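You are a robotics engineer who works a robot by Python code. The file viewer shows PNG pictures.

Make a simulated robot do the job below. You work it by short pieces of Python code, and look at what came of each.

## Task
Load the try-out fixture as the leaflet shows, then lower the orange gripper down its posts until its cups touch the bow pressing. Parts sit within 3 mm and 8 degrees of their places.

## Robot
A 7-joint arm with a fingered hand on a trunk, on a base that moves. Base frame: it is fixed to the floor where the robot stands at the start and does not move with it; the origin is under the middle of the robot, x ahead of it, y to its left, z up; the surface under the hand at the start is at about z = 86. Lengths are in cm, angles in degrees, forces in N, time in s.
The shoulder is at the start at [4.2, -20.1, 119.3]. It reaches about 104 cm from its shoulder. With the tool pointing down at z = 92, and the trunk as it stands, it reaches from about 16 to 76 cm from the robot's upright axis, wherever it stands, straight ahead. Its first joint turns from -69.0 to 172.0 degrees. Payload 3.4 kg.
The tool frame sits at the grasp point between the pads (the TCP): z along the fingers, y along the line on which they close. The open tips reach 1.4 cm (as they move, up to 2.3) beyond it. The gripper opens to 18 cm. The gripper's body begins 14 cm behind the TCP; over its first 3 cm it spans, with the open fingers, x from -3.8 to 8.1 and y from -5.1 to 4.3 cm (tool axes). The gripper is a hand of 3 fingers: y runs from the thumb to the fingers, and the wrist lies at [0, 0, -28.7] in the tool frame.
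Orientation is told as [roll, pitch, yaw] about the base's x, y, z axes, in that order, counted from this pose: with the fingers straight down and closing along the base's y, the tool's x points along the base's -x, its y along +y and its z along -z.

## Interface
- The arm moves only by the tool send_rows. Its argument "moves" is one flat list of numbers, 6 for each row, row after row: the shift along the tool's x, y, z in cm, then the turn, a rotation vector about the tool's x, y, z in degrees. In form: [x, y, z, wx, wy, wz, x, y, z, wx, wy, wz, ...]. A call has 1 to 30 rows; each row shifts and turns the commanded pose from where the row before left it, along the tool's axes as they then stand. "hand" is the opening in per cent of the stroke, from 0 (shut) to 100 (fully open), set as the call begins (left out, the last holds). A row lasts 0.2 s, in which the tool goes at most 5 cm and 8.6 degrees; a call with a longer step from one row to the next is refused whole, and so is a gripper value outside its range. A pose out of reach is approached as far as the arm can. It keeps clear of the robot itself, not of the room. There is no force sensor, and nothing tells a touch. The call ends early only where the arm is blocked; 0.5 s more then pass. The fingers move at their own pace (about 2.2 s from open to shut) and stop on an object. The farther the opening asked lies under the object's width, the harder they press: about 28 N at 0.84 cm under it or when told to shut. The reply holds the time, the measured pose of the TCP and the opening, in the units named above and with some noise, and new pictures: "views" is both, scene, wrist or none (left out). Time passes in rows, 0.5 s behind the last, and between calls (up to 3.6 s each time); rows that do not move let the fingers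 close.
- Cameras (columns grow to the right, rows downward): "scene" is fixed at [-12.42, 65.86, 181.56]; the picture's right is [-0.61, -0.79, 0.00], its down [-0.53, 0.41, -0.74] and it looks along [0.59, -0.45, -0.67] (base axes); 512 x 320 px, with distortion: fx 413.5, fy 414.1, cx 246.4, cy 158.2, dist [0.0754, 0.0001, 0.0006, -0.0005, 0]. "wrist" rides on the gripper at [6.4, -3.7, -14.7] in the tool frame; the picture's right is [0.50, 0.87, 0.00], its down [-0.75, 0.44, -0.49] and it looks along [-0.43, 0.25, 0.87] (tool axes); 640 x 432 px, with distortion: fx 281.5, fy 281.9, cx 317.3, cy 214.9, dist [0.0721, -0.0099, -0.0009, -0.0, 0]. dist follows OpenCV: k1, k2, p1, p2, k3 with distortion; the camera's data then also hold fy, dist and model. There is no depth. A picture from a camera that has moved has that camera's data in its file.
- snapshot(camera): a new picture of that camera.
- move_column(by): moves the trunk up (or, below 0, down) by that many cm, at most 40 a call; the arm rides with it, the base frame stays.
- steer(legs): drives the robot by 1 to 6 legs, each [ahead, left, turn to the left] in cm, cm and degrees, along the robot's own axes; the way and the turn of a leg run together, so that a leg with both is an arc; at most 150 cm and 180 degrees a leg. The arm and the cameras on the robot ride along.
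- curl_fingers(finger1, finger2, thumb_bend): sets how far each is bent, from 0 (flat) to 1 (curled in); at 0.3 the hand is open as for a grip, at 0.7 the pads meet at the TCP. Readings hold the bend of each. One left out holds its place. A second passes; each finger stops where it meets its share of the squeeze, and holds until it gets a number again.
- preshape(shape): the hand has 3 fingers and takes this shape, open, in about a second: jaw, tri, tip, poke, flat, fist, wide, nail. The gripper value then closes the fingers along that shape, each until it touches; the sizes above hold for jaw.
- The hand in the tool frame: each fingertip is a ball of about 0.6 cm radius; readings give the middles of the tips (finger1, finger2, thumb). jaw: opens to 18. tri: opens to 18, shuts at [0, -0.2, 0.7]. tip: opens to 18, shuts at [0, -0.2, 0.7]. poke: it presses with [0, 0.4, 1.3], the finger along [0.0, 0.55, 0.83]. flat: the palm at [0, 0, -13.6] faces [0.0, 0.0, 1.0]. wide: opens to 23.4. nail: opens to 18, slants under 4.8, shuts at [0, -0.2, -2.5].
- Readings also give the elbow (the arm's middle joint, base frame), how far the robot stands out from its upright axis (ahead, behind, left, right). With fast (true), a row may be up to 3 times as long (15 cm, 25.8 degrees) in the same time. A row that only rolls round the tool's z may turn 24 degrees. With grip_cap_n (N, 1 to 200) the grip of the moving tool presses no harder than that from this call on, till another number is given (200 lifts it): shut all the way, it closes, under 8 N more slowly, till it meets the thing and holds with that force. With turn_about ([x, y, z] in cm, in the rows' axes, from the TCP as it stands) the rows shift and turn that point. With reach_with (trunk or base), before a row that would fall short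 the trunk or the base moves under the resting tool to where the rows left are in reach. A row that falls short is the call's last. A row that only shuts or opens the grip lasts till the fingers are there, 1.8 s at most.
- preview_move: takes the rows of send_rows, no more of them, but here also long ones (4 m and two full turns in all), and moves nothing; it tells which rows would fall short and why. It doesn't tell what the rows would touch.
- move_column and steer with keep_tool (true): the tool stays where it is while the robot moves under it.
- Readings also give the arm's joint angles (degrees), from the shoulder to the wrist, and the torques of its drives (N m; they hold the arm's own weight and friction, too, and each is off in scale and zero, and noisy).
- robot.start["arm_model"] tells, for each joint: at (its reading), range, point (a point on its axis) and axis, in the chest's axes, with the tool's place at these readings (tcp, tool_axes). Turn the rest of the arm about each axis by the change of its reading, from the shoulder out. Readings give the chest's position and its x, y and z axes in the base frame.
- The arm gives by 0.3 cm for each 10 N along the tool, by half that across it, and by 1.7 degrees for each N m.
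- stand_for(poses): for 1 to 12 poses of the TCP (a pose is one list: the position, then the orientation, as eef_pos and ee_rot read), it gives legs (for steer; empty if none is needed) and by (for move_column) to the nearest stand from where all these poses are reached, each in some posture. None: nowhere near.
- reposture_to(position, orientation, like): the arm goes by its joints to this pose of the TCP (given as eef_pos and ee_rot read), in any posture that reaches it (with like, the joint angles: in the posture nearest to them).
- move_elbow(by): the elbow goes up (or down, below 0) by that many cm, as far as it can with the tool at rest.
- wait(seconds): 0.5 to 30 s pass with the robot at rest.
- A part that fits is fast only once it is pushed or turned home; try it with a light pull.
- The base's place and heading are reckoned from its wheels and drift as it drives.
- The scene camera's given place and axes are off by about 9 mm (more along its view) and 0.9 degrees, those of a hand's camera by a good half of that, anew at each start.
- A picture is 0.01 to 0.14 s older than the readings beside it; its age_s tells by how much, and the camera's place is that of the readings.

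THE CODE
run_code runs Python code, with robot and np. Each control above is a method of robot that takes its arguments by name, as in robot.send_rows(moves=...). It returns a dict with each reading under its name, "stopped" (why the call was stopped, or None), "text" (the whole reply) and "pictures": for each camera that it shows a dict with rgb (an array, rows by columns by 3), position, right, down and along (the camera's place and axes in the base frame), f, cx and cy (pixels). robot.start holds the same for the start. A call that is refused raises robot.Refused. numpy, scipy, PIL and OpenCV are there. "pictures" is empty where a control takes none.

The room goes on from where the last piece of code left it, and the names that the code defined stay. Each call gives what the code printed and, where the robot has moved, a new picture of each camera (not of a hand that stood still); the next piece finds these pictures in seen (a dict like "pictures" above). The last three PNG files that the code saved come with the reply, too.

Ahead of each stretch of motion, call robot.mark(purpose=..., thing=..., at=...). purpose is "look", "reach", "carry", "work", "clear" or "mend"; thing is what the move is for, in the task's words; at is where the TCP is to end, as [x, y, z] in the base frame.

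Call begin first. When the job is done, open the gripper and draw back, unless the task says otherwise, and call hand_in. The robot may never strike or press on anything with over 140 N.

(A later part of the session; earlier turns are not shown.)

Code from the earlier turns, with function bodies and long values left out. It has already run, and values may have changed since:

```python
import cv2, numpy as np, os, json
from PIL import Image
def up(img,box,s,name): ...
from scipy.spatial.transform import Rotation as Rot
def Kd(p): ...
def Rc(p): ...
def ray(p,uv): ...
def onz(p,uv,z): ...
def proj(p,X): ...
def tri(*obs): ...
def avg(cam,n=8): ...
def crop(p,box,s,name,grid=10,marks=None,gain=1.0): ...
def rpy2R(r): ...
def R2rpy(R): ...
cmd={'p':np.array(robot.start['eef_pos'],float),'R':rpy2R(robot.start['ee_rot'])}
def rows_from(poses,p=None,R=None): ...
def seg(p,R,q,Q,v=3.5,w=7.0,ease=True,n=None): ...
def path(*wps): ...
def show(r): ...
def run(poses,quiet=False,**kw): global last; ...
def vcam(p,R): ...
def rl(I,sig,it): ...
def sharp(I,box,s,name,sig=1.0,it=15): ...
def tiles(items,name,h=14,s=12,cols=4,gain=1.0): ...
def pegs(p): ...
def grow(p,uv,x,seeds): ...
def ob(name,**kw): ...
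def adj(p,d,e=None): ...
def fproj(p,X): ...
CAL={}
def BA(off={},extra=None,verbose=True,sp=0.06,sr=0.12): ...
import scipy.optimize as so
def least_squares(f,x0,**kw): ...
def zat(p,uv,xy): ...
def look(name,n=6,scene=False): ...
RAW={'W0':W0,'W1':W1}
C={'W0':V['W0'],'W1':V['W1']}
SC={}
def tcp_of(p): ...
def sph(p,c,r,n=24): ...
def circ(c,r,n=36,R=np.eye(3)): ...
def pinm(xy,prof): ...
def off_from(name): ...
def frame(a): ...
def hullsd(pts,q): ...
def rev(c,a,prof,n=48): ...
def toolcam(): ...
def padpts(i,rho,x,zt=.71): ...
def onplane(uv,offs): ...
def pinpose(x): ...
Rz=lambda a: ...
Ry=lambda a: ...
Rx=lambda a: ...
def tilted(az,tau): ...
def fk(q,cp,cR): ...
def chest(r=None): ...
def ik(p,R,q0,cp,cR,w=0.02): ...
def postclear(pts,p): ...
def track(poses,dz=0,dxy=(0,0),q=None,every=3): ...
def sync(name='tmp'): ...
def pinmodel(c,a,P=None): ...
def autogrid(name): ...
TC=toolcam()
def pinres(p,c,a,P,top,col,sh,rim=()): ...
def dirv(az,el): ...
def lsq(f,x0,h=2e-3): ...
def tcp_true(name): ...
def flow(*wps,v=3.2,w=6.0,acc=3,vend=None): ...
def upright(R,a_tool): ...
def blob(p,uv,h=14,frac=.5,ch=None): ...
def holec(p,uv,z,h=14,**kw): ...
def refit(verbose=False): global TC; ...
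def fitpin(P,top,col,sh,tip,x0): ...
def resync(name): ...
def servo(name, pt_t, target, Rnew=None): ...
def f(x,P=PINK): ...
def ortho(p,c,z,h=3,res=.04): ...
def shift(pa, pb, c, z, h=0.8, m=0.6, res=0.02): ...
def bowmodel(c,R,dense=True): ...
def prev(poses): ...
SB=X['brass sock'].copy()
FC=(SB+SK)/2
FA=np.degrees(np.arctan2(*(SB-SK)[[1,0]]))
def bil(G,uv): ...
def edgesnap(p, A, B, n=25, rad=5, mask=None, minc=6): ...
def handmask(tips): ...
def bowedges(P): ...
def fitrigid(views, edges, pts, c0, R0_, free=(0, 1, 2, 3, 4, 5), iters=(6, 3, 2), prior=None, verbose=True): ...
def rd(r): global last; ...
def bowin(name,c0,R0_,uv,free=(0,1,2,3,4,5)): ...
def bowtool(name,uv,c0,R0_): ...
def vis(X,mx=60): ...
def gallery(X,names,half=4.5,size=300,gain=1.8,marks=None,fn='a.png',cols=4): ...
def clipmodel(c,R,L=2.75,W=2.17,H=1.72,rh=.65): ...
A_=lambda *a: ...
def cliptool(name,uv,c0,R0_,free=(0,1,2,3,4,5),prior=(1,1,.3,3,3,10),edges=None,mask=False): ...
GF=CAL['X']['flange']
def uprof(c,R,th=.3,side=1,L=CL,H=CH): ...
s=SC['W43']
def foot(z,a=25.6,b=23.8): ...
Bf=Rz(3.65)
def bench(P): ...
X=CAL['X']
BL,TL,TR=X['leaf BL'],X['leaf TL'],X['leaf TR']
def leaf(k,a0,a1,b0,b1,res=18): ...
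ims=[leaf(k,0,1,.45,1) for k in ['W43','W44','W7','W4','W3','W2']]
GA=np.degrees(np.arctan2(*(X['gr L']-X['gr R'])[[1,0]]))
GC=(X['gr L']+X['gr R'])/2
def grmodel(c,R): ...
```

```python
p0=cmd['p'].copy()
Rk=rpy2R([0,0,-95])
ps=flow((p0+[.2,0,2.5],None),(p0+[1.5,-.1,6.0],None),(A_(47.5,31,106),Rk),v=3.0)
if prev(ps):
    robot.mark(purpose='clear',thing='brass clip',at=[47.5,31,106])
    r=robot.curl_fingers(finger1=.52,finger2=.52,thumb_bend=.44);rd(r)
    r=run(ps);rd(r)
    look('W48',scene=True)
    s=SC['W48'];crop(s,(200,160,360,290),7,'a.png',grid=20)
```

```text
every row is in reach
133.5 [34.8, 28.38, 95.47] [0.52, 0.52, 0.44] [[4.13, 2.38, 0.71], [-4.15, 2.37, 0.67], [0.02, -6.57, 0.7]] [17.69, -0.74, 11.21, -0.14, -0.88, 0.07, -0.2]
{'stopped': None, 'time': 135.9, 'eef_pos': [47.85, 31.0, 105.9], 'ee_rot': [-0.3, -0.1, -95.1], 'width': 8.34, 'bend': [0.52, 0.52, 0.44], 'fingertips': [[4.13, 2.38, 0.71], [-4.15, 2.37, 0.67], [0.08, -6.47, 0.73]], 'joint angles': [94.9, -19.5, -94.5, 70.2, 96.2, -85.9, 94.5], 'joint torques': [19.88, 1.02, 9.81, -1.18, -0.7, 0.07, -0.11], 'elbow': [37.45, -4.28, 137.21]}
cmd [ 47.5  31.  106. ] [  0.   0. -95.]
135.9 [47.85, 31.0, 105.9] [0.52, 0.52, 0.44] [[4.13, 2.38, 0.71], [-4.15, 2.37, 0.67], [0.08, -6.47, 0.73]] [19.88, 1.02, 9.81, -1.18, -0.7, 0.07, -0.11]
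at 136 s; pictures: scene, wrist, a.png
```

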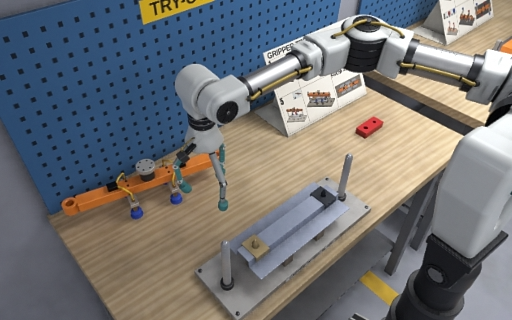

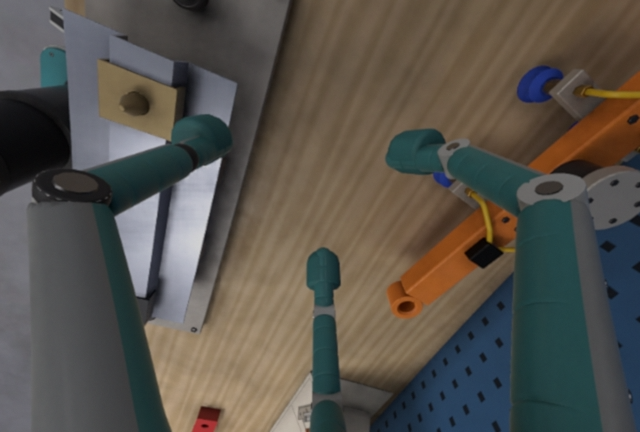

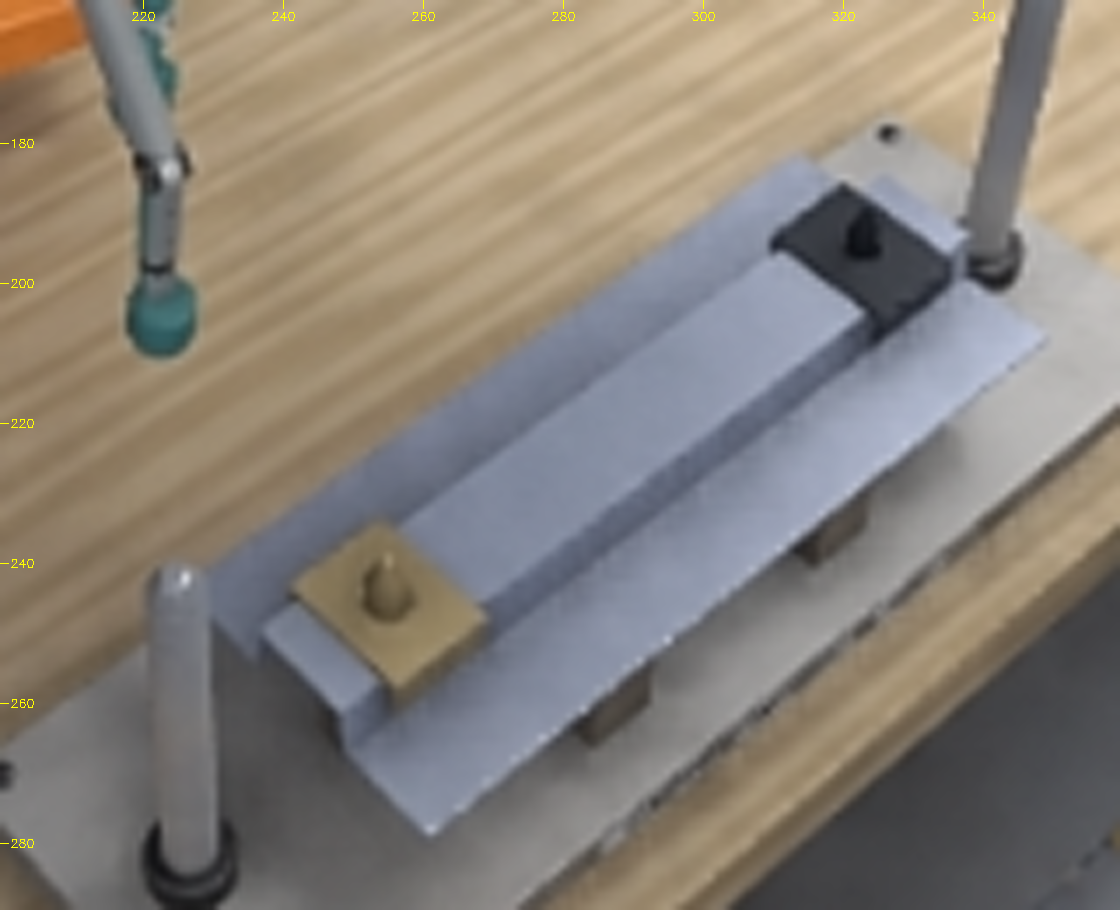

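```python
PL=A_(32.2,37.35,106);PR=A_(35.05,-5.6,106)
vl=[k for k,_,d in vis(PL,30)];vr=[k for k,_,d in vis(PR,40)];print(vl,vr)
def pm(P): return np.vstack([circ(P,.5,12),circ(P+[0,0,-1.5],1.0,16),circ(A_(P[0],P[1],88.8),1.0,12)])
gallery(PL,vl[:8],half=2,size=350,gain=1.3,marks=pm(PL),fn='a.png')
gallery(PR,vr[:12],half=2,size=350,gain=1.3,marks=pm(PR),fn='b.png')
for k in vl: print(k,fproj(C[k],PL))
for k in vr: print(k,fproj(C[k],PR))
```

```text
['W10'] ['W16', 'W17', 'W18', 'W19', 'W20', 'W39']
W10 [574.52  51.09]
W16 [151.31 298.19]
W17 [126.87 344.  ]
W18 [116.28 379.36]
W19 [ 91.36 420.  ]
W20 [394.31 102.09]
W39 [212.25 358.23]
at 136 s; pictures: a.png, b.png
```

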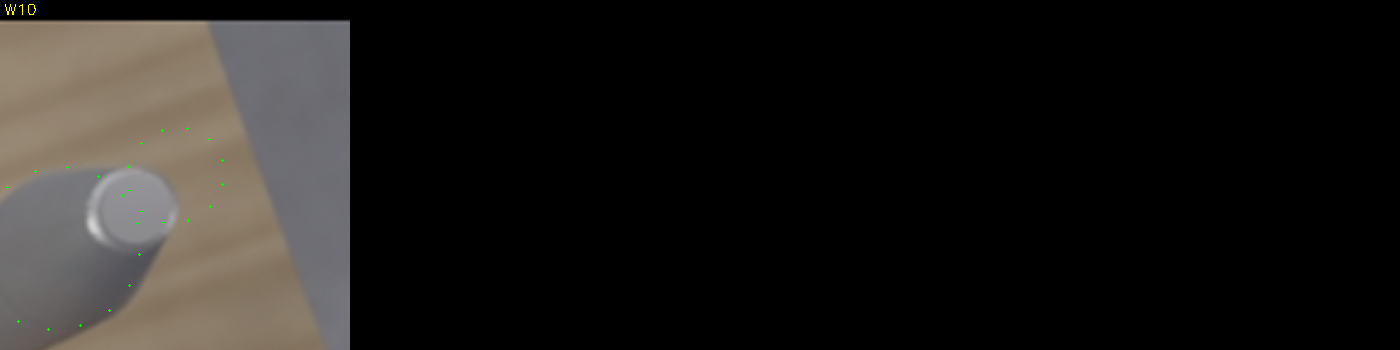

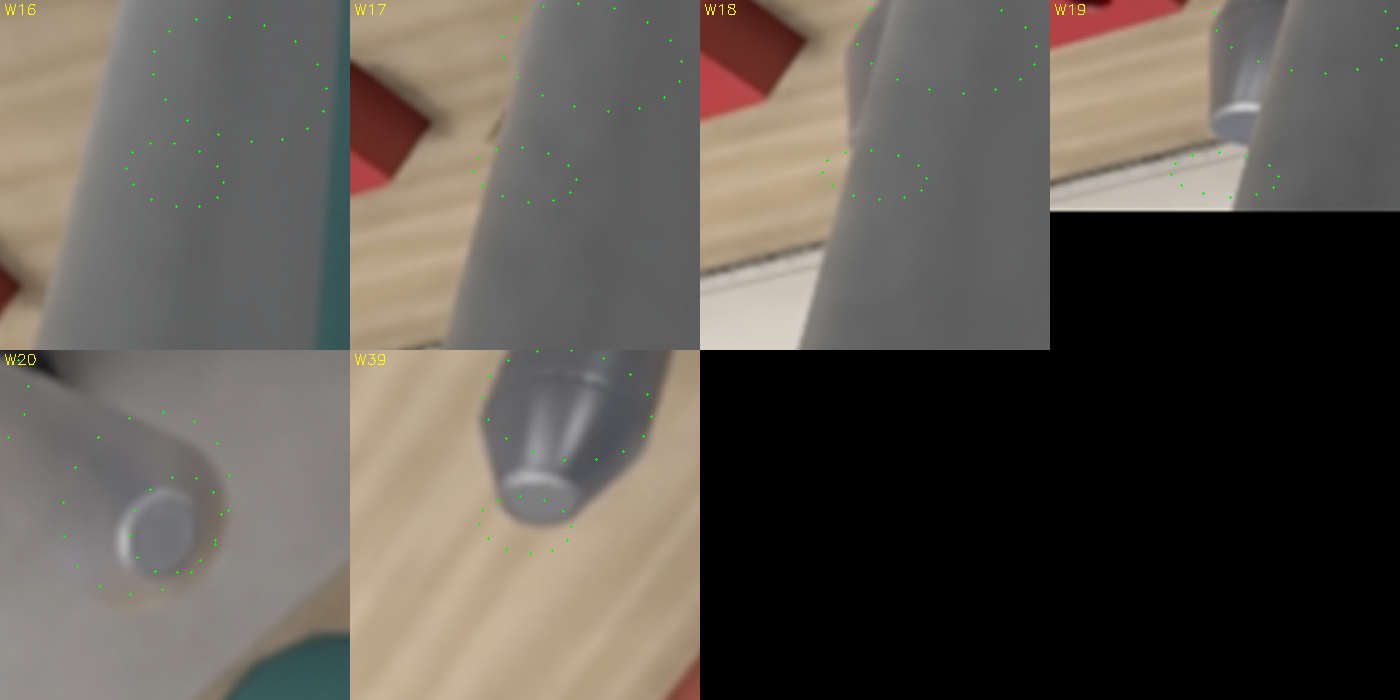

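```python
def tile2px(k,X,xy,half=2,size=350):
    p=C[k];uv=fproj(p,np.array(X));h=half*p['f']/((np.array(X)-p['position'])@p['along']);return uv+(np.array(xy)-size/2)*2*h/size
oR=[(C['W19'],tile2px('W19',PR,(195,123))),(C['W20'],tile2px('W20',PR,(160,183))),(C['W39'],tile2px('W39',PR,(191,151))),(C['W40'],A_(185.5,424))]
oL=[(C['W10'],tile2px('W10',PL,(136,208))),(C['W9'],A_(530,10)),(C['W46'],A_(425,8))]
print(tri(*oR),tri(*oR[:3]));print(tri(*oL),tri(*oL[:2]))
e=dirv(FA,0);print(A_(FC[0],FC[1],0)+21.5*e,A_(FC[0],FC[1],0)-21.5*e)
s=SC['W48']
PL=tri(*oL)[0];PR=tri(*oR)[0]
def pm(P): return np.vstack([circ(P,.48,12),circ(P+[0,0,-1.3],1.0,16),circ(A_(P[0],P[1],88.8),1.0,12)])
crop(s,(210,145,360,290),7,'a.png',grid=20,marks=fproj(s,np.vstack([pm(PL),pm(PR)])))
```

```text
(array([ 35.21,  -5.78, 105.44]), [array([2.7, 0.8]), array([-0.3,  1.2]), array([ 1.4, -2. ]), array([-4.3,  2. ])]) (array([ 35.13,  -5.76, 105.52]), [array([0.2, 2.3]), array([-0.5,  0.3]), array([-0.2, -1.3])])
(array([ 32.38,  37.1 , 105.72]), [array([-1.3,  1.9]), array([ 0.9, -1.7]), array([ 0.2, -0.3])]) (array([ 32.28,  37.37, 105.44]), [array([-1.7,  1.2]), array([ 1.4, -1.2])])
[32.22 37.24  0.  ] [35.16 -5.65  0.  ]
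at 136 s; pictures: a.png
```

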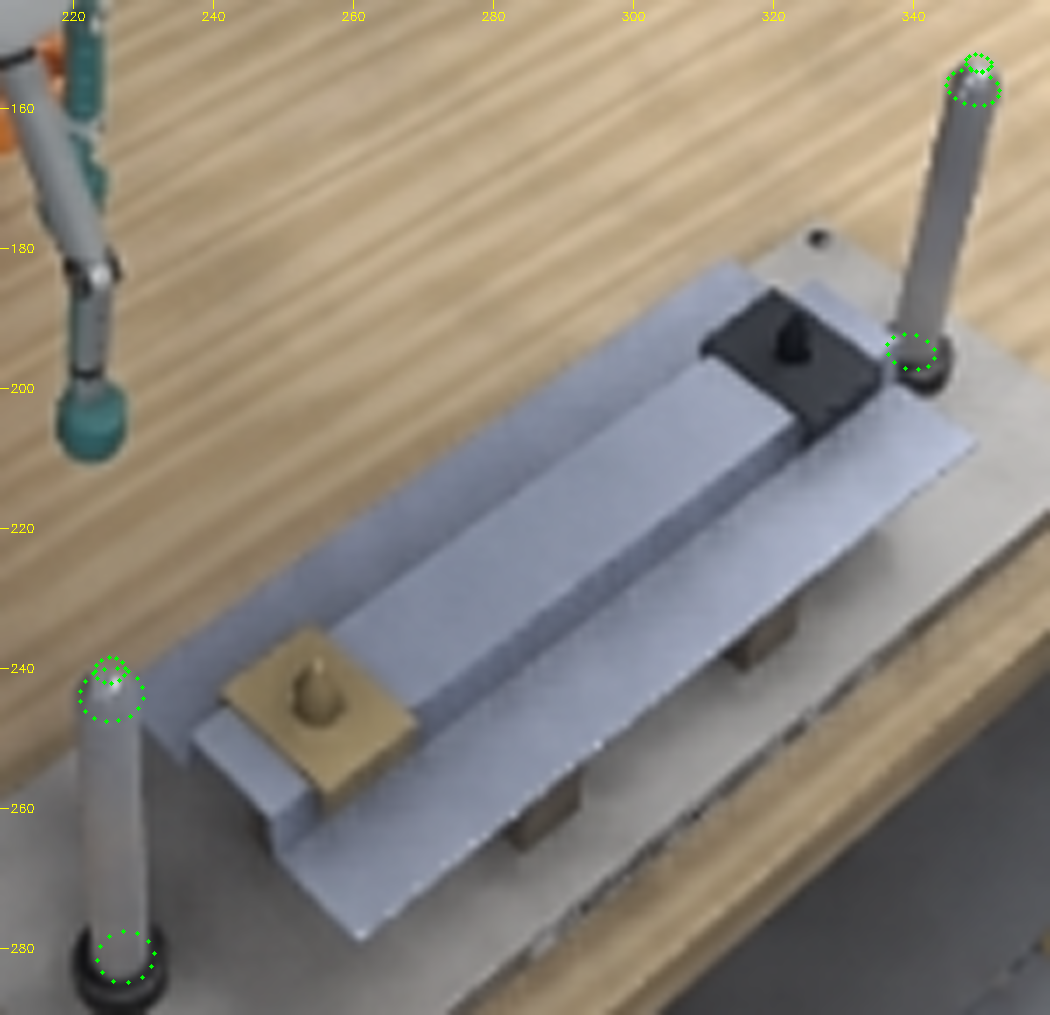

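```python
PL=A_(32.25,37.28,105.45);PR=A_(35.14,-5.72,105.45)
robot.mark(purpose='reach',thing='orange gripper',at=[70.9,37.8,97.4])
r=robot.steer(legs=[[0.2,34,12.5]],keep_tool=True);rd(r);print(r['text'])
look('W49',scene=True)
```

```text
143.2 [47.95, 30.94, 106.09] [0.52, 0.52, 0.44] [[4.13, 2.38, 0.71], [-4.15, 2.37, 0.67], [0.08, -6.47, 0.73]] [18.63, -0.33, 10.08, -0.93, -0.93, 0.04, -0.11]
time: 143.2
eef_pos: [47.95, 30.94, 106.09]
ee_rot: [-0.3, 0.1, -94.6]
width: 8.34
shape: fingers
bend: [0.52, 0.52, 0.44]
fingertips: [[4.13, 2.38, 0.71], [-4.15, 2.37, 0.67], [0.08, -6.47, 0.73]]
joint angles: [98.6, 45.4, -98.8, 122.1, 93.5, -84.7, 93.5]
joint torques: [18.63, -0.33, 10.08, -0.93, -0.93, 0.04, -0.11]
elbow: [37.14, -4.06, 138.18]
trunk travel left (down, up): [-44.9, 9.3]
robot x, y, heading: [-3.66, 33.34, 13.0]
stands out: [56.2, 25.7, 24.7, 53.0]
chest position: [-2.69, 33.24, 134.17]
chest axes: [[0.9756, 0.2196, -0.0076], [-0.2196, 0.9756, 0.0038], [0.0082, -0.002, 1.0]]
at 143 s; pictures: scene, wrist
```

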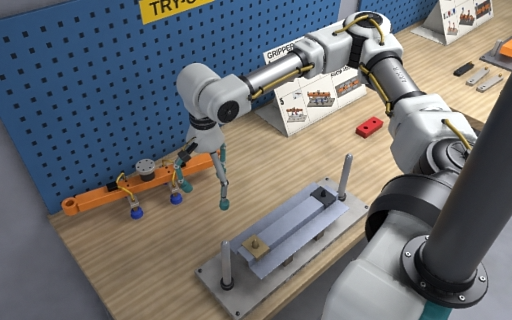

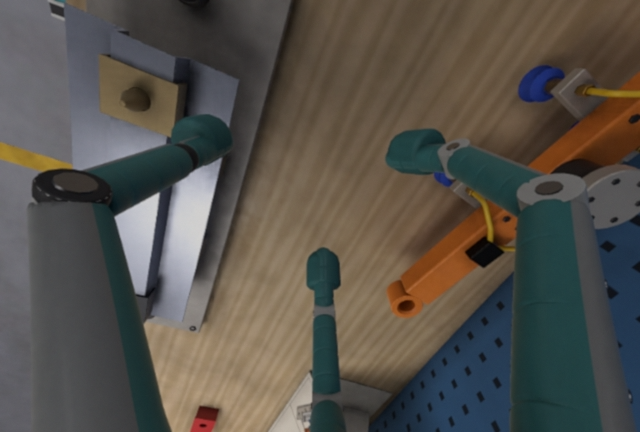

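```python
def pnp(name,pts,uvs,prior=(1,1,.3,.3,.3,1)):
    p=dict(C[name]);p0=p['position'].copy();R0_=Rc(p)
    def cam(x):
        q=dict(p);q['position']=p0+x[:3];R=Rot.from_rotvec(x[3:],degrees=True).as_matrix()@R0_
        q['right'],q['down'],q['along']=R.T;return q
    s_=so.least_squares(lambda x:np.r_[(fproj(cam(x),np.array(pts))-uvs).ravel()/.7,x/np.array(prior)],np.zeros(6));print('pnp',s_.x,(s_.fun[:-6]*.7).round(1));return cam(s_.x)
print(Rc(C['W49']).T,C['W49']['right'])
for k in ['W48','W49']:
    p=C[k];h,rr,u,sd=holec(p,fproj(p,X['gr R']),94.55,h=14);print(k,h,rr,u,sd,fproj(p,SB+[0,0,3.75]),fproj(p,X['plate screw']))
    autogrid(k) if k=='W48' else None
resync('W49');print(cmd['p'],R2rpy(cmd['R']))
Rk=rpy2R([0,0,-100])
ps=flow((A_(62,35.3,105.8),rpy2R([0,0,-98.5])),(A_(70.0,37.55,104),Rk),(A_(70.7,37.75,102.2),Rk),v=2.8)
prev(ps);track(ps)
```

```text
[[ 0.9   0.43  0.  ]
 [ 0.37 -0.79  0.49]
 [ 0.21 -0.45 -0.87]] [0.9  0.43 0.  ]
W48 [66.95 16.64 94.55] 1.018773272101506 [405.32 306.41] 0.06735027301362799 [119.47 106.2 ] [193.27 329.68]
W48 20 [ 0.04 -0.05] [0.02 0.05]
W49 [67.09 16.96 94.55] 1.0290872992604407 [405.38 305.62] 0.06531990099830379 [118.05 103.13] [190.61 328.48]
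[ 48.13  31.16 105.96] [ -0.1    0.08 -94.54]
every row is in reach
0 [ 98.  45. -99. 120.  94. -85.  92.] 0.0 elb [ 37.  -4. 138.] wr [ 49.  31. 135.] [32.8, 21.8]
3 [ 97.  38. -98. 105.  94. -85.  86.] 0.0 elb [ 39.   1. 138.] wr [ 56.  33. 135.] [33.3, 27.0]
6 [ 96.  29. -98.  85.  95. -85.  77.] 0.0 elb [ 41.   6. 137.] wr [ 63.  36. 134.] [34.6, 33.6]
9 [ 93.  18. -97.  60.  95. -85.  65.] 0.0 elb [ 42.  14. 135.] wr [ 70.  38. 133.] [36.6, 38.0]
11 [ 91.  16. -98.  58.  95. -84.  64.] 0.0 elb [ 42.  15. 134.] wr [ 71.  38. 131.] [36.4, 36.8]
at 143 s; pictures: scene, wrist
```

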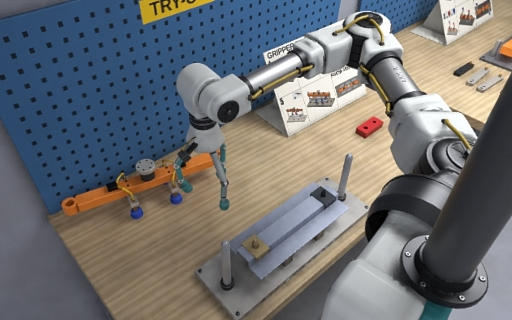

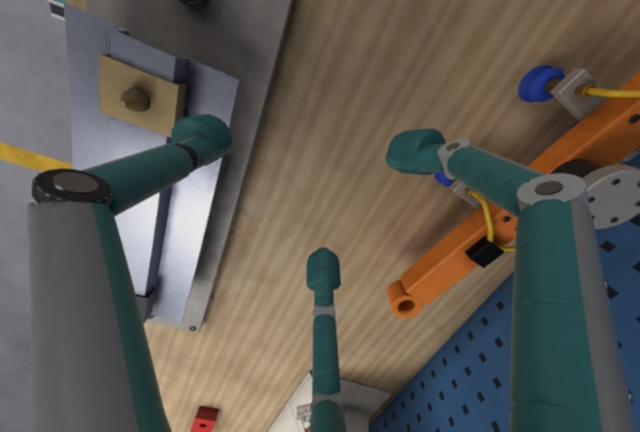

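```python
r=run(ps,hand=48);rd(r)
look('W50',scene=True)
gallery(GC+[0,0,2],['W50'],half=8,size=900,cols=1,fn='a.png',gain=1.2,marks=grmodel(GC,Rz(GA)))
```

```text
{'stopped': None, 'time': 146.9, 'eef_pos': [70.46, 37.66, 102.19], 'ee_rot': [0.1, -0.2, -100.1], 'width': 8.6, 'bend': [0.51, 0.51, 0.51], 'fingertips': [[4.18, 2.52, 0.7], [-4.25, 2.46, 0.74], [0.0, -5.03, 0.85]], 'joint angles': [91.0, 17.5, -97.3, 60.3, 93.7, -84.3, 65.4], 'joint torques': [27.12, -0.47, 9.02, -0.76, -0.91, -0.04, -0.11], 'elbow': [41.67, 14.24, 134.52]}
cmd [ 70.7   37.75 102.2 ] [   0.    0. -100.]
146.9 [70.46, 37.66, 102.19] [0.51, 0.51, 0.51] [[4.18, 2.52, 0.7], [-4.25, 2.46, 0.74], [0.0, -5.03, 0.85]] [27.12, -0.47, 9.02, -0.76, -0.91, -0.04, -0.11]
at 147 s; pictures: scene, wrist, a.png
```

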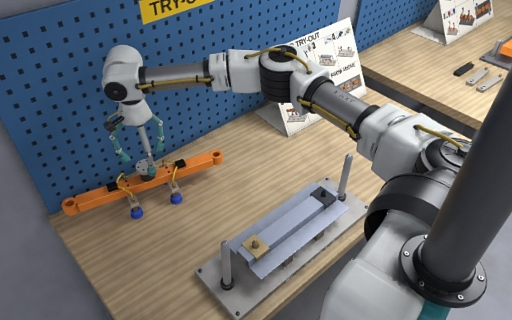

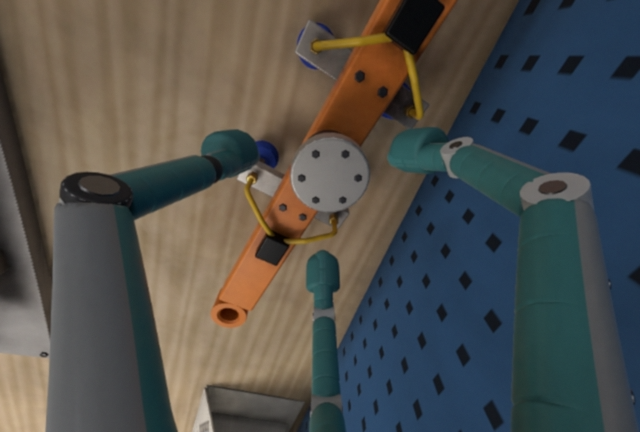

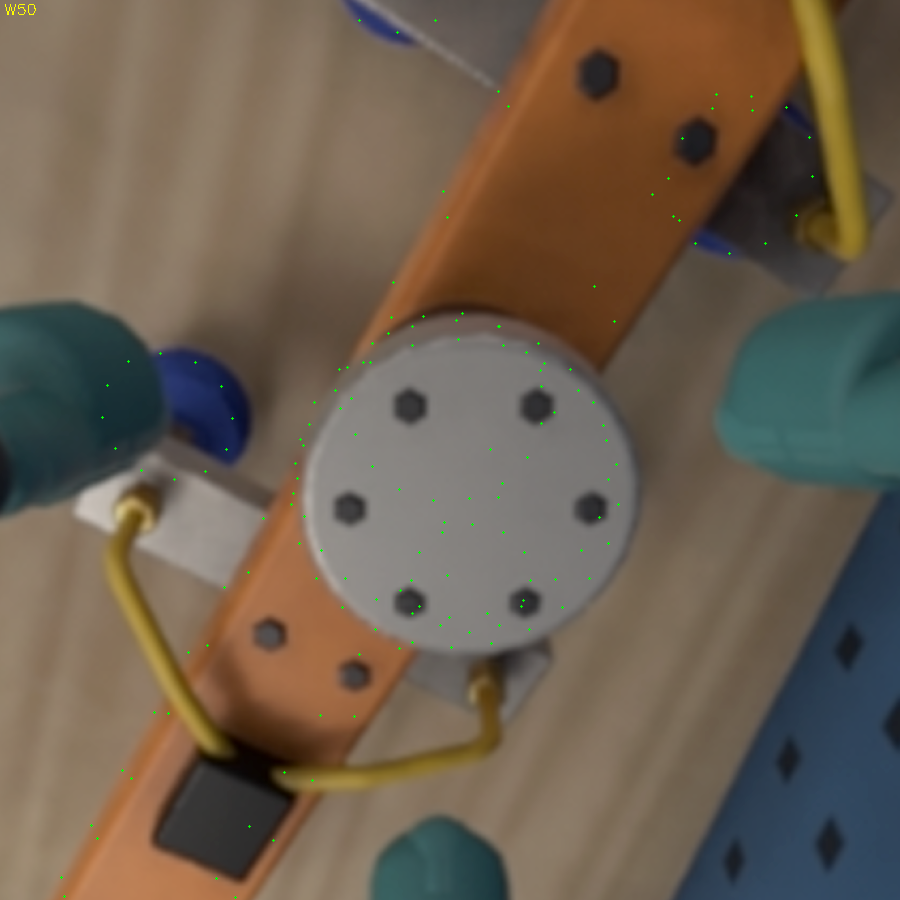

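```python
def darkc(p,uv,h=7):
    I=p['rgb'].astype(float).mean(2);u=np.array(uv,float)
    for _ in range(3):
        x0,y0=int(round(u[0])),int(round(u[1]));W=I[y0-h:y0+h+1,x0-h:x0+h+1];yy,xx=np.mgrid[y0-h:y0+h+1,x0-h:x0+h+1]
        rr=np.hypot(xx-u[0],yy-u[1]);bg=np.median(W[(rr>h-1.2)&(rr<=h)]);lo=np.percentile(W[rr<2.5],30)
        w=np.clip((bg-W)/(bg-lo)-.25,0,.5)*(rr<=h);u=np.array([(w*xx).sum(),(w*yy).sum()])/w.sum()
    return u
p=C['W50']
ds=[darkc(p,u) for u in[(316,154),(345,154),(358,178),(342,200),(316,200),(302,178)]]
bs=[darkc(p,u,8) for u in[(360,76),(382,92)]]+[darkc(p,u,6) for u in[(283,208),(303,216)]]
h,rr,u,sd=holec(p,(229,314),94.55,h=14);print('bush',h,rr,u,sd)
D=onz(p,np.array(ds),99.15);B=onz(p,np.array(bs),94.65)
print(D.mean(0),np.linalg.norm(D-D.mean(0),axis=1),np.degrees(np.arctan2(*(D-D.mean(0))[:,[1,0]].T)))
print(B,B.mean(0),np.linalg.norm(h[:2]-B.mean(0)[:2]),np.degrees(np.arctan2(*(B.mean(0)-h)[[1,0]])),np.degrees(np.arctan2(*(B[:2].mean(0)-B[2:].mean(0))[[1,0]])))
# silhouette of disc
I=cv2.GaussianBlur(p['rgb'].astype(np.float32),(0,0),.7)
t,R=tcp_true('W50');print(t,R2rpy(R))
for z in (98.9,99.15,99.4): print(z,onz(p,np.array(ds),z).mean(0))
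cD=D.mean(0)*[1,1,0]
gallery(cD+[0,0,99],['W50','W49'],half=5,size=700,cols=2,fn='a.png',gain=1.3,marks=np.vstack([circ(cD+[0,0,99.0],2.6,36),circ(cD+[0,0,98.0],2.6,36),circ(cD+[0,0,94.55],1.8,24)]))
crop(SC['W50'],(100,120,190,200),12,'b.png',grid=10,marks=fproj(SC['W50'],np.vstack([circ(GF*[1,1,0]+[0,0,z],2.6,24) for z in(99.04,98.0)]+[circ(GF*[1,1,0]+[0,0,94.55],1.8,24)])))
```

```text
bush [67.09 16.7  94.55] 1.1225934635396329 [227.26 314.68] 0.08237335453754724
[71.13 37.89 99.15] [1.91 1.92 1.92 1.91 1.92 1.91] [ 139.6    79.54   19.82  -40.5  -100.38 -160.36]
[[71.24 44.01 94.65]
 [73.2  43.64 94.65]
 [69.03 32.16 94.65]
 [71.05 31.83 94.65]] [71.13 37.91 94.65] 21.592013877524806 79.21542461182788 79.55611200078322
[ 70.73  37.51 102.15] [  0.24  -0.14 -99.98]
98.9 [71.18 37.79 98.9 ]
99.15 [71.13 37.89 99.15]
99.4 [71.08 37.98 99.4 ]
at 147 s; pictures: a.png, b.png
```

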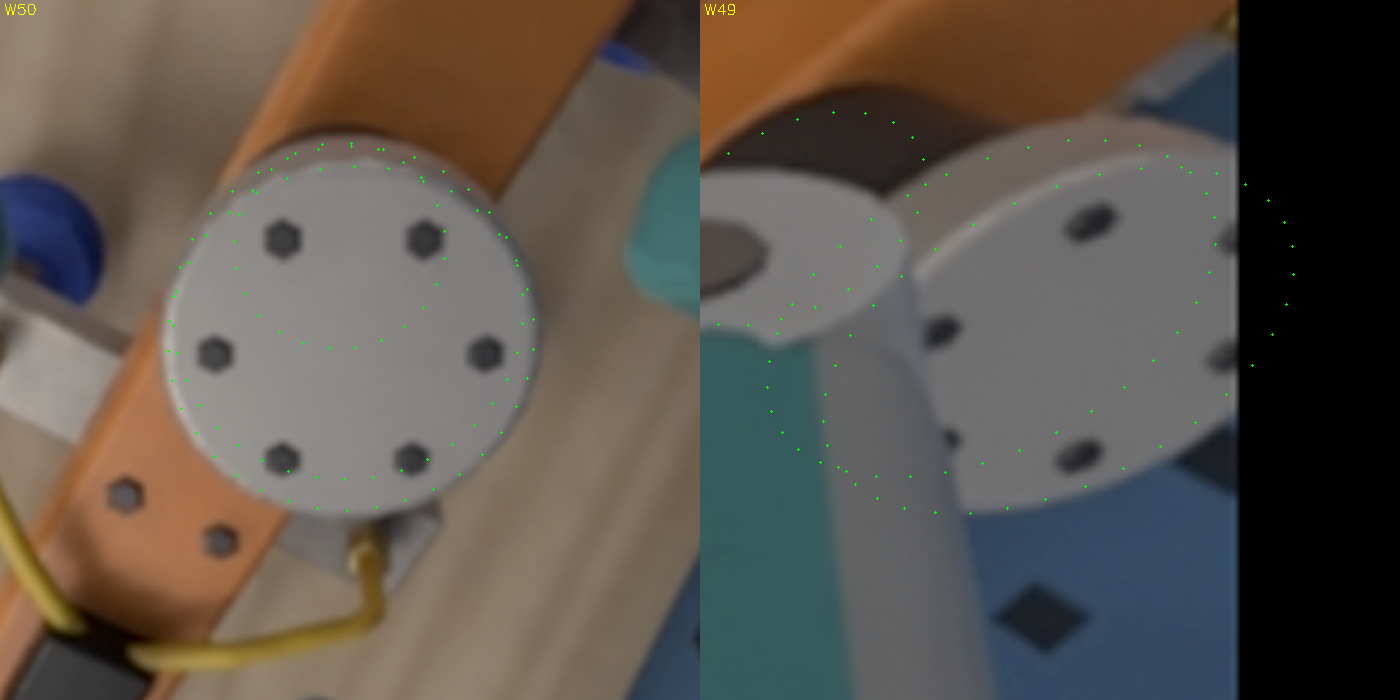

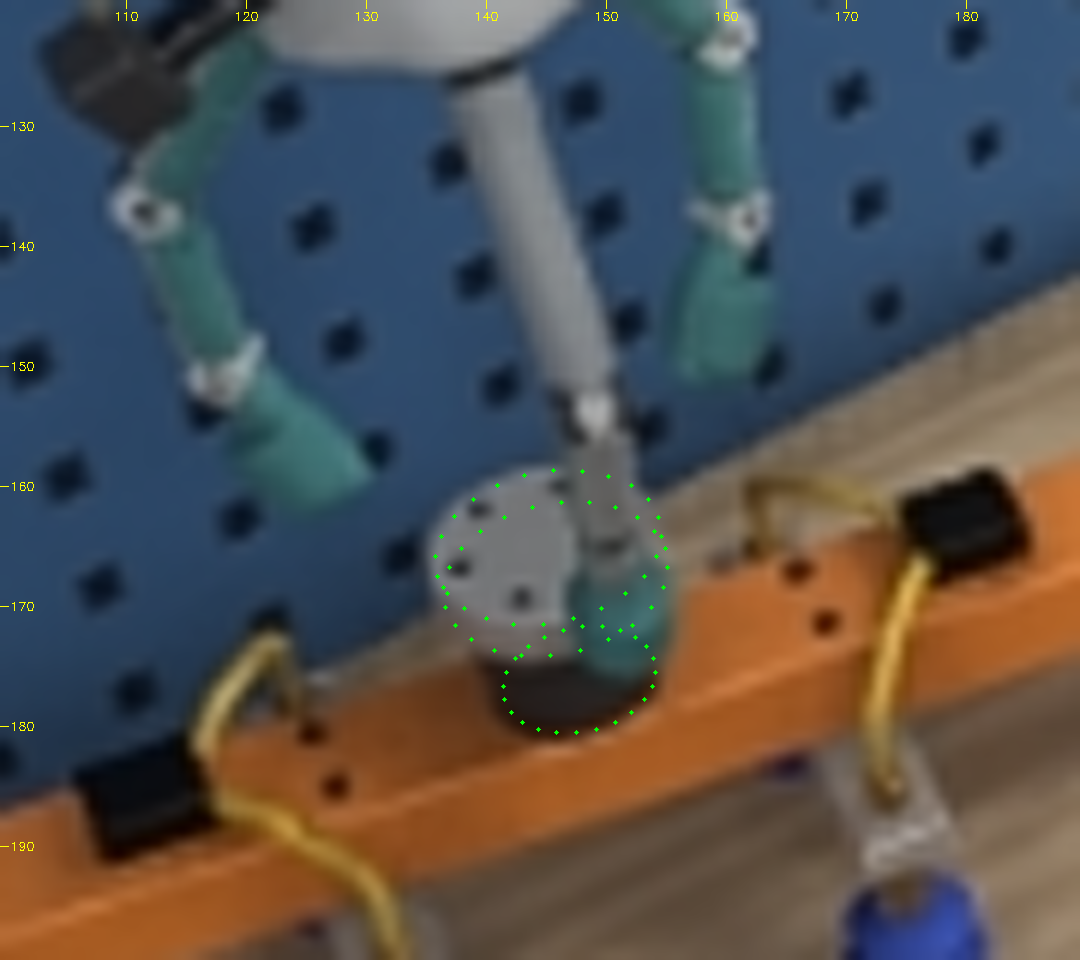

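```python
GP=np.vstack([[[1.915*np.cos(a),1.915*np.sin(a),4.6] for a in np.radians([60,0,-60,-120,180,120])],[[6.02,1.0,.1],[6.02,-1.0,.1],[-6.02,1.0,.1],[-6.02,-1.0,.1]]])
gc=A_(71.13,37.90,94.55);gR=Rz(79.55)
print((fproj(C['W50'],GP@gR.T+gc)-np.array(ds+bs)).round(1))
pg,Qg=servo('W50',A_(0,0,0),A_(71.13,37.90,97.1),rpy2R([0,0,-100]));print(pg,R2rpy(Qg))
ps=flow((pg+[0,0,3.2],Qg),(pg,Qg),v=1.4,acc=2)
if prev(ps):
    r=run(ps);rd(r)
    look('W51')
    t,R=tcp_true('W51');p=C['W51']
    uv=fproj(p,GP@gR.T+gc);d2=np.array([darkc(p,u,10) for u in uv[:6]]);D=onz(p,d2,99.15);print(D.mean(0),np.linalg.norm(D-D.mean(0),axis=1),t,R.T@(D.mean(0)-t))
    if np.linalg.norm((D.mean(0)-t)[:2])<.45:
        r=run([(cmd['p'].copy(),cmd['R'].copy())]*2,hand=0,grip_cap_n=200);rd(r)
        r=robot.wait(seconds=1.0);rd(r)
        look('W52',scene=True)
        crop(SC['W52'],(100,120,190,200),12,'b.png',grid=10)
```

```text
[[ 0.1 -0.2]
 [ 0.1 -0.2]
 [ 0.1 -0.1]
 [ 0.1 -0.2]
 [ 0.1 -0.2]
 [ 0.  -0.2]
 [-0.1  0.2]
 [ 0.1  0. ]
 [ 0.3  0. ]
 [-0.4  0.2]]
[71.1  38.14 97.15] [  -0.24    0.14 -100.02]
every row is in reach
{'stopped': None, 'time': 148.6, 'eef_pos': [70.87, 37.89, 97.13], 'ee_rot': [-0.4, 0.0, -100.1], 'width': 8.6, 'bend': [0.51, 0.51, 0.51], 'fingertips': [[4.18, 2.52, 0.7], [-4.25, 2.46, 0.74], [0.0, -5.03, 0.85]], 'joint angles': [87.0, 15.0, -98.4, 55.5, 92.8, -80.7, 63.2], 'joint torques': [27.1, -0.45, 8.22, -0.85, -0.8, 0.14, -0.09], 'elbow': [41.68, 15.95, 131.99]}
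cmd [71.1  38.14 97.15] [  -0.24    0.14 -100.02]
148.6 [70.87, 37.89, 97.13] [0.51, 0.51, 0.51] [[4.18, 2.52, 0.7], [-4.25, 2.46, 0.74], [0.0, -5.03, 0.85]] [27.1, -0.45, 8.22, -0.85, -0.8, 0.14, -0.09]
[71.21 37.92 99.15] [1.92 1.92 1.93 1.92 1.93 1.92] [71.1  38.04 97.17] [-0.1   0.12 -1.98]
{'stopped': None, 'time': 151.1, 'eef_pos': [70.82, 38.08, 97.06], 'ee_rot': [-0.4, 0.0, -100.1], 'width': 3.84, 'bend': [0.62, 0.62, 0.62], 'fingertips': [[1.98, 1.32, 0.64], [-2.07, 1.28, 0.65], [-0.01, -2.34, 0.55]], 'joint angles': [87.0, 15.1, -98.5, 55.8, 92.7, -80.5, 63.5], 'joint torques': [29.99, 1.01, 8.21, -1.34, -1.7, 0.26, -0.11], 'elbow': [41.59, 16.0, 131.87]}
cmd [71.1  38.14 97.15] [  -0.24    0.14 -100.02]
151.1 [70.82, 38.08, 97.06] [0.62, 0.62, 0.62] [[1.98, 1.32, 0.64], [-2.07, 1.28, 0.65], [-0.01, -2.34, 0.55]] [29.99, 1.01, 8.21, -1.34, -1.7, 0.26, -0.11]
152.1 [70.83, 38.08, 97.06] [0.63, 0.62, 0.62] [[1.98, 1.32, 0.64], [-2.07, 1.28, 0.65], [-0.01, -2.34, 0.55]] [29.01, 1.68, 8.4, -2.35, -1.66, 0.2, -0.15]
at 152 s; pictures: scene, wrist, b.png
```

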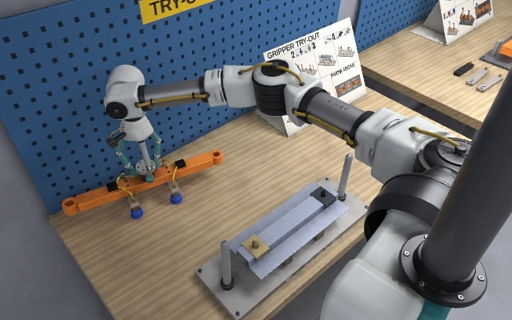

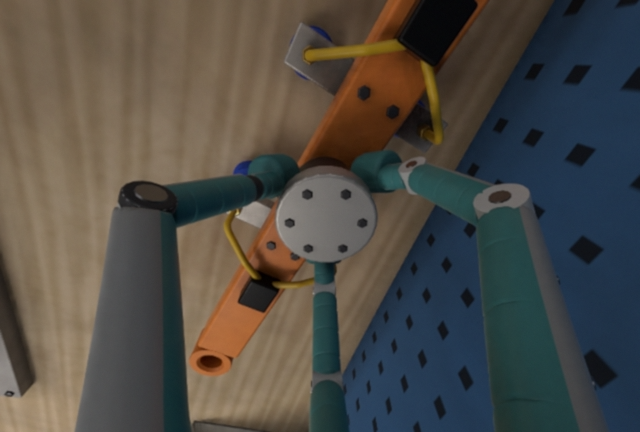

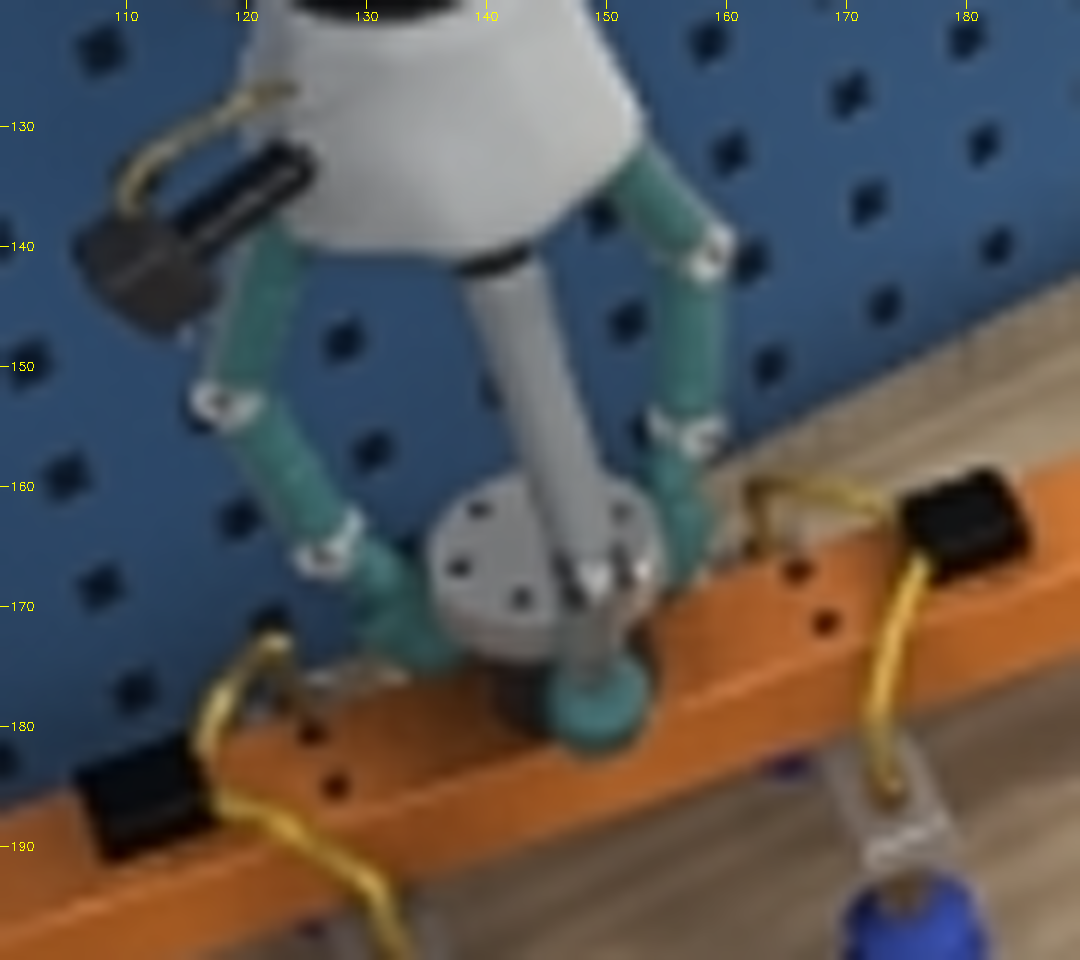

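```python
def grtool(name,c0,R0_,hb=13,use=None):
    p=dict(TC);p['rgb']=RAW[name]['rgb']
    uv=fproj(p,GP@R0_.T+c0);idx=use or [0,1,2,3,4,5,6,7,8]
    ob_=np.array([darkc(p,uv[i],10 if i<8 else 7) for i in idx])
    ub=fproj(p,R0_@A_(-21.55,0,0)+c0)
    Bq=blob(p,ub,hb);n=R0_[:,2];v=ray(p,Bq);Y=p['position']+v*(((c0-p['position'])@n)/(v@n))[:,None];L=((Y-c0)@R0_)[:,:2]
    w=np.linalg.lstsq(np.c_[2*L,np.ones(len(L))],(L**2).sum(1),rcond=None)[0];ubm=fproj(p,c0+R0_@A_(w[0],w[1],0))
    P=np.vstack([GP[idx],[-21.55,0,0]]);U=np.vstack([ob_,ubm]);W=np.r_[np.ones(len(idx)),.4][:,None]
    def pose(x): return c0+x[:3],R0_@Rot.from_rotvec(x[3:],degrees=True).as_matrix()
    def f(x): c,R=pose(x);return ((fproj(p,P@R.T+c)-U)*W).ravel()
    s_=so.least_squares(f,np.zeros(6),loss='soft_l1',f_scale=.4);c,R=pose(s_.x)
    t,Rt=tcp_true(name);print('gr in tool',c,s_.x.round(2),'res',np.abs(s_.fun).max().round(2),(s_.fun[-2:]/.4).round(1),'r',np.sqrt(w[2]+w[0]**2+w[1]**2).round(2),'world',t+Rt@c,Rot.from_matrix(Rt@R).as_euler('xyz',degrees=True));return c,R
t,R=tcp_true('W52')
gt,gRt=grtool('W52',R.T@(A_(71.2,37.9,94.55)-t),R.T@gR)
p0=cmd['p'].copy()
ps=flow((p0+[0,0,2],None),(p0+[-.3,0,4.5],None),v=1.2,acc=3)
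if prev(ps):
    robot.mark(purpose='carry',thing='orange gripper',at=[33.7,15.8,104.5])
    r=run(ps);rd(r)
    look('W53',scene=True)
    g2,gR2=grtool('W53',gt,gRt)
    crop(SC['W53'],(45,110,235,230),7,'b.png',grid=20)
```

```text
gr in tool [-0.11  0.19  2.44] [-0.   -0.03 -0.22  0.09 -0.15 -0.05] res 0.38 [ 0.9 -0. ] r 1.12 world [71.17 37.9  94.77] [ 0.09 -0.15 79.5 ]
every row is in reach
{'stopped': None, 'time': 154.5, 'eef_pos': [70.66, 38.08, 101.49], 'ee_rot': [-0.6, 0.0, -100.1], 'width': 3.83, 'bend': [0.62, 0.62, 0.62], 'fingertips': [[1.94, 1.31, 0.78], [-2.07, 1.28, 0.65], [0.0, -2.18, 0.54]], 'joint angles': [90.1, 16.9, -96.5, 59.7, 93.3, -84.4, 65.4], 'joint torques': [37.8, 0.25, 13.58, -1.04, -1.84, 0.03, -0.12], 'elbow': [41.55, 14.38, 134.06]}
cmd [ 70.8   38.14 101.65] [  -0.24    0.14 -100.02]
154.5 [70.66, 38.08, 101.49] [0.62, 0.62, 0.62] [[1.94, 1.31, 0.78], [-2.07, 1.28, 0.65], [0.0, -2.18, 0.54]] [37.8, 0.25, 13.58, -1.04, -1.84, 0.03, -0.12]
gr in tool [-0.1   0.17  2.53] [ 0.02 -0.02  0.09  1.27  0.08  0.96] res 0.7 [ 1.7 -0.1] r 1.1 world [70.8  38.   98.97] [ 1.66 -0.14 80.52]
at 154 s; pictures: scene, wrist, b.png
```

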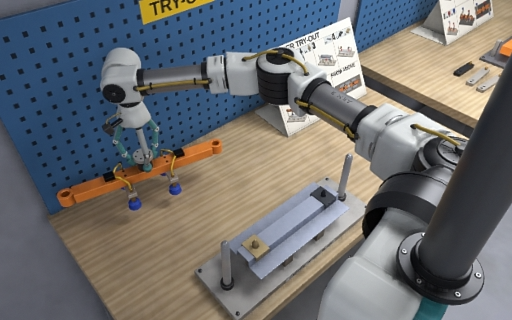

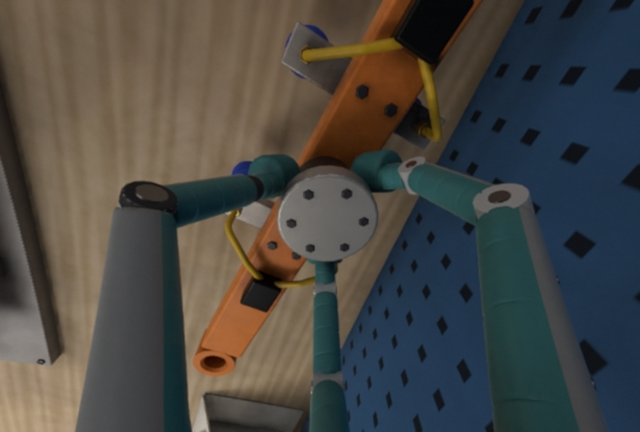

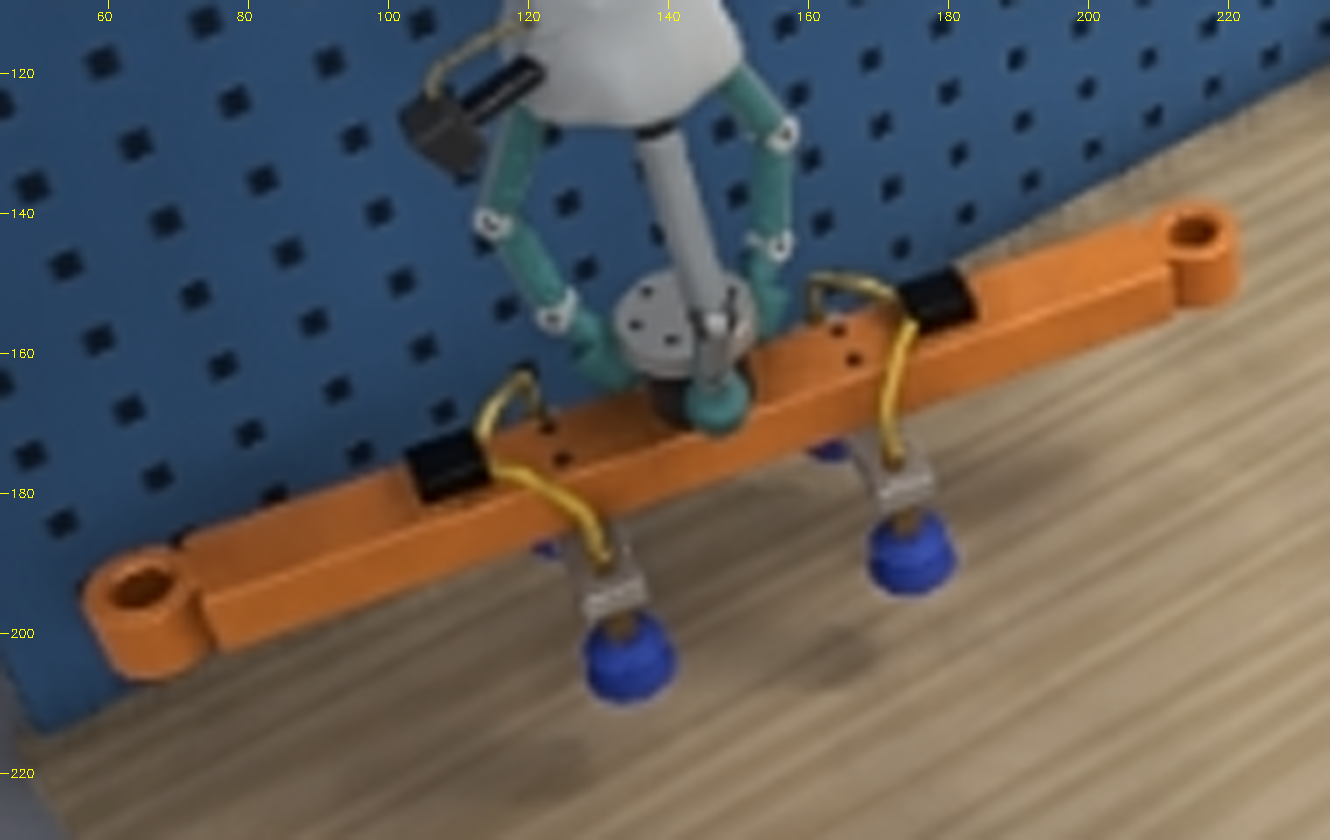

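```python
gt,gRt=g2,gR2
t,R=tcp_true('W53')
Qn=Rz(13.4)@cmd['R']
ps=flow((A_(68,38.2,106),Rz(2.5)@cmd['R']),(A_(60,38.8,111.3),Rz(8.5)@cmd['R']),(A_(51,39.5,113),Qn),v=2.2,w=3,acc=5)
print(len(ps))
if prev(ps):
    track(ps,every=6)
    r=run(ps);rd(r)
    look('W54',scene=True)
    g2,gR2=grtool('W54',gt,gRt)
    if np.linalg.norm(g2-gt)<.4:
        gt,gRt=g2,gR2
        r=robot.steer(legs=[[-4.0,-24.7,0]]);rd(r);print(r['text'])
        look('W55',scene=True)
        g2,gR2=grtool('W55',gt,gRt)
```

```text
15
every row is in reach
0 [ 90.  17. -96.  59.  93. -84.  64.] 0.0 elb [ 42.  15. 134.] wr [ 71.  38. 131.] [36.1, 36.7]
6 [ 98.  26. -94.  84.  97. -90.  73.] 0.0 elb [ 41.   9. 139.] wr [ 63.  38. 139.] [36.8, 35.1]
12 [101.  32. -92. 107. 100. -91.  84.] 0.0 elb [ 40.   4. 141.] wr [ 52.  39. 142.] [37.2, 28.1]
14 [101.  33. -92. 108. 100. -91.  85.] 0.0 elb [ 40.   4. 141.] wr [ 51.  39. 142.] [37.2, 27.5]
{'stopped': None, 'time': 158.0, 'eef_pos': [50.92, 39.24, 113.07], 'ee_rot': [-0.5, 0.1, -86.9], 'width': 3.83, 'bend': [0.63, 0.62, 0.62], 'fingertips': [[1.94, 1.31, 0.78], [-2.07, 1.28, 0.65], [0.0, -2.18, 0.54]], 'joint angles': [102.8, 32.3, -93.0, 108.6, 101.5, -90.3, 85.6], 'joint torques': [28.81, -0.8, 17.07, -2.81, -1.8, -0.03, -0.19], 'elbow': [39.85, 4.4, 141.71]}
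cmd [ 51.   39.5 113. ] [ -0.24   0.14 -86.62]
158.0 [50.92, 39.24, 113.07] [0.63, 0.62, 0.62] [[1.94, 1.31, 0.78], [-2.07, 1.28, 0.65], [0.0, -2.18, 0.54]] [28.81, -0.8, 17.07, -2.81, -1.8, -0.03, -0.19]
gr in tool [-0.13  0.17  2.59] [-0.03 -0.    0.05 -0.2  -0.01  0.09] res 0.53 [1.3 0.1] r 1.1 world [ 51.06  39.21 110.5 ] [ 1.39 -0.19 93.82]
160.4 [52.26, 14.59, 113.01] [0.63, 0.62, 0.62] [[1.94, 1.31, 0.78], [-2.07, 1.28, 0.65], [0.02, -2.3, 0.49]] [28.23, -1.74, 17.44, -3.09, -1.67, 0.12, -0.11]
time: 160.4
eef_pos: [52.26, 14.59, 113.01]
ee_rot: [-0.4, -0.1, -87.2]
width: 3.81
shape: jaw
bend: [0.63, 0.62, 0.62]
fingertips: [[1.94, 1.31, 0.78], [-2.07, 1.28, 0.65], [0.02, -2.3, 0.49]]
joint angles: [102.8, 32.3, -93.1, 108.6, 101.3, -90.3, 85.6]
joint torques: [28.23, -1.74, 17.44, -3.09, -1.67, 0.12, -0.11]
elbow: [40.81, -20.56, 141.55]
trunk travel left (down, up): [-44.7, 9.5]
robot x, y, heading: [-1.78, 9.02, 12.5]
stands out: [59.5, 27.2, 25.9, 45.2]
chest position: [-1.19, 8.66, 134.25]
chest axes: [[0.9765, 0.2153, -0.0099], [-0.2153, 0.9765, 0.0041], [0.0106, -0.0019, 0.9999]]
gr in tool [-0.13  0.16  2.59] [ 0.   -0.    0.01 -0.24 -0.07  0.02] res 0.32 [0.4 0.4] r 1.0 world [ 52.42  14.58 110.49] [ 1.05 -0.22 93.56]
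at 160 s; pictures: scene, wrist
```

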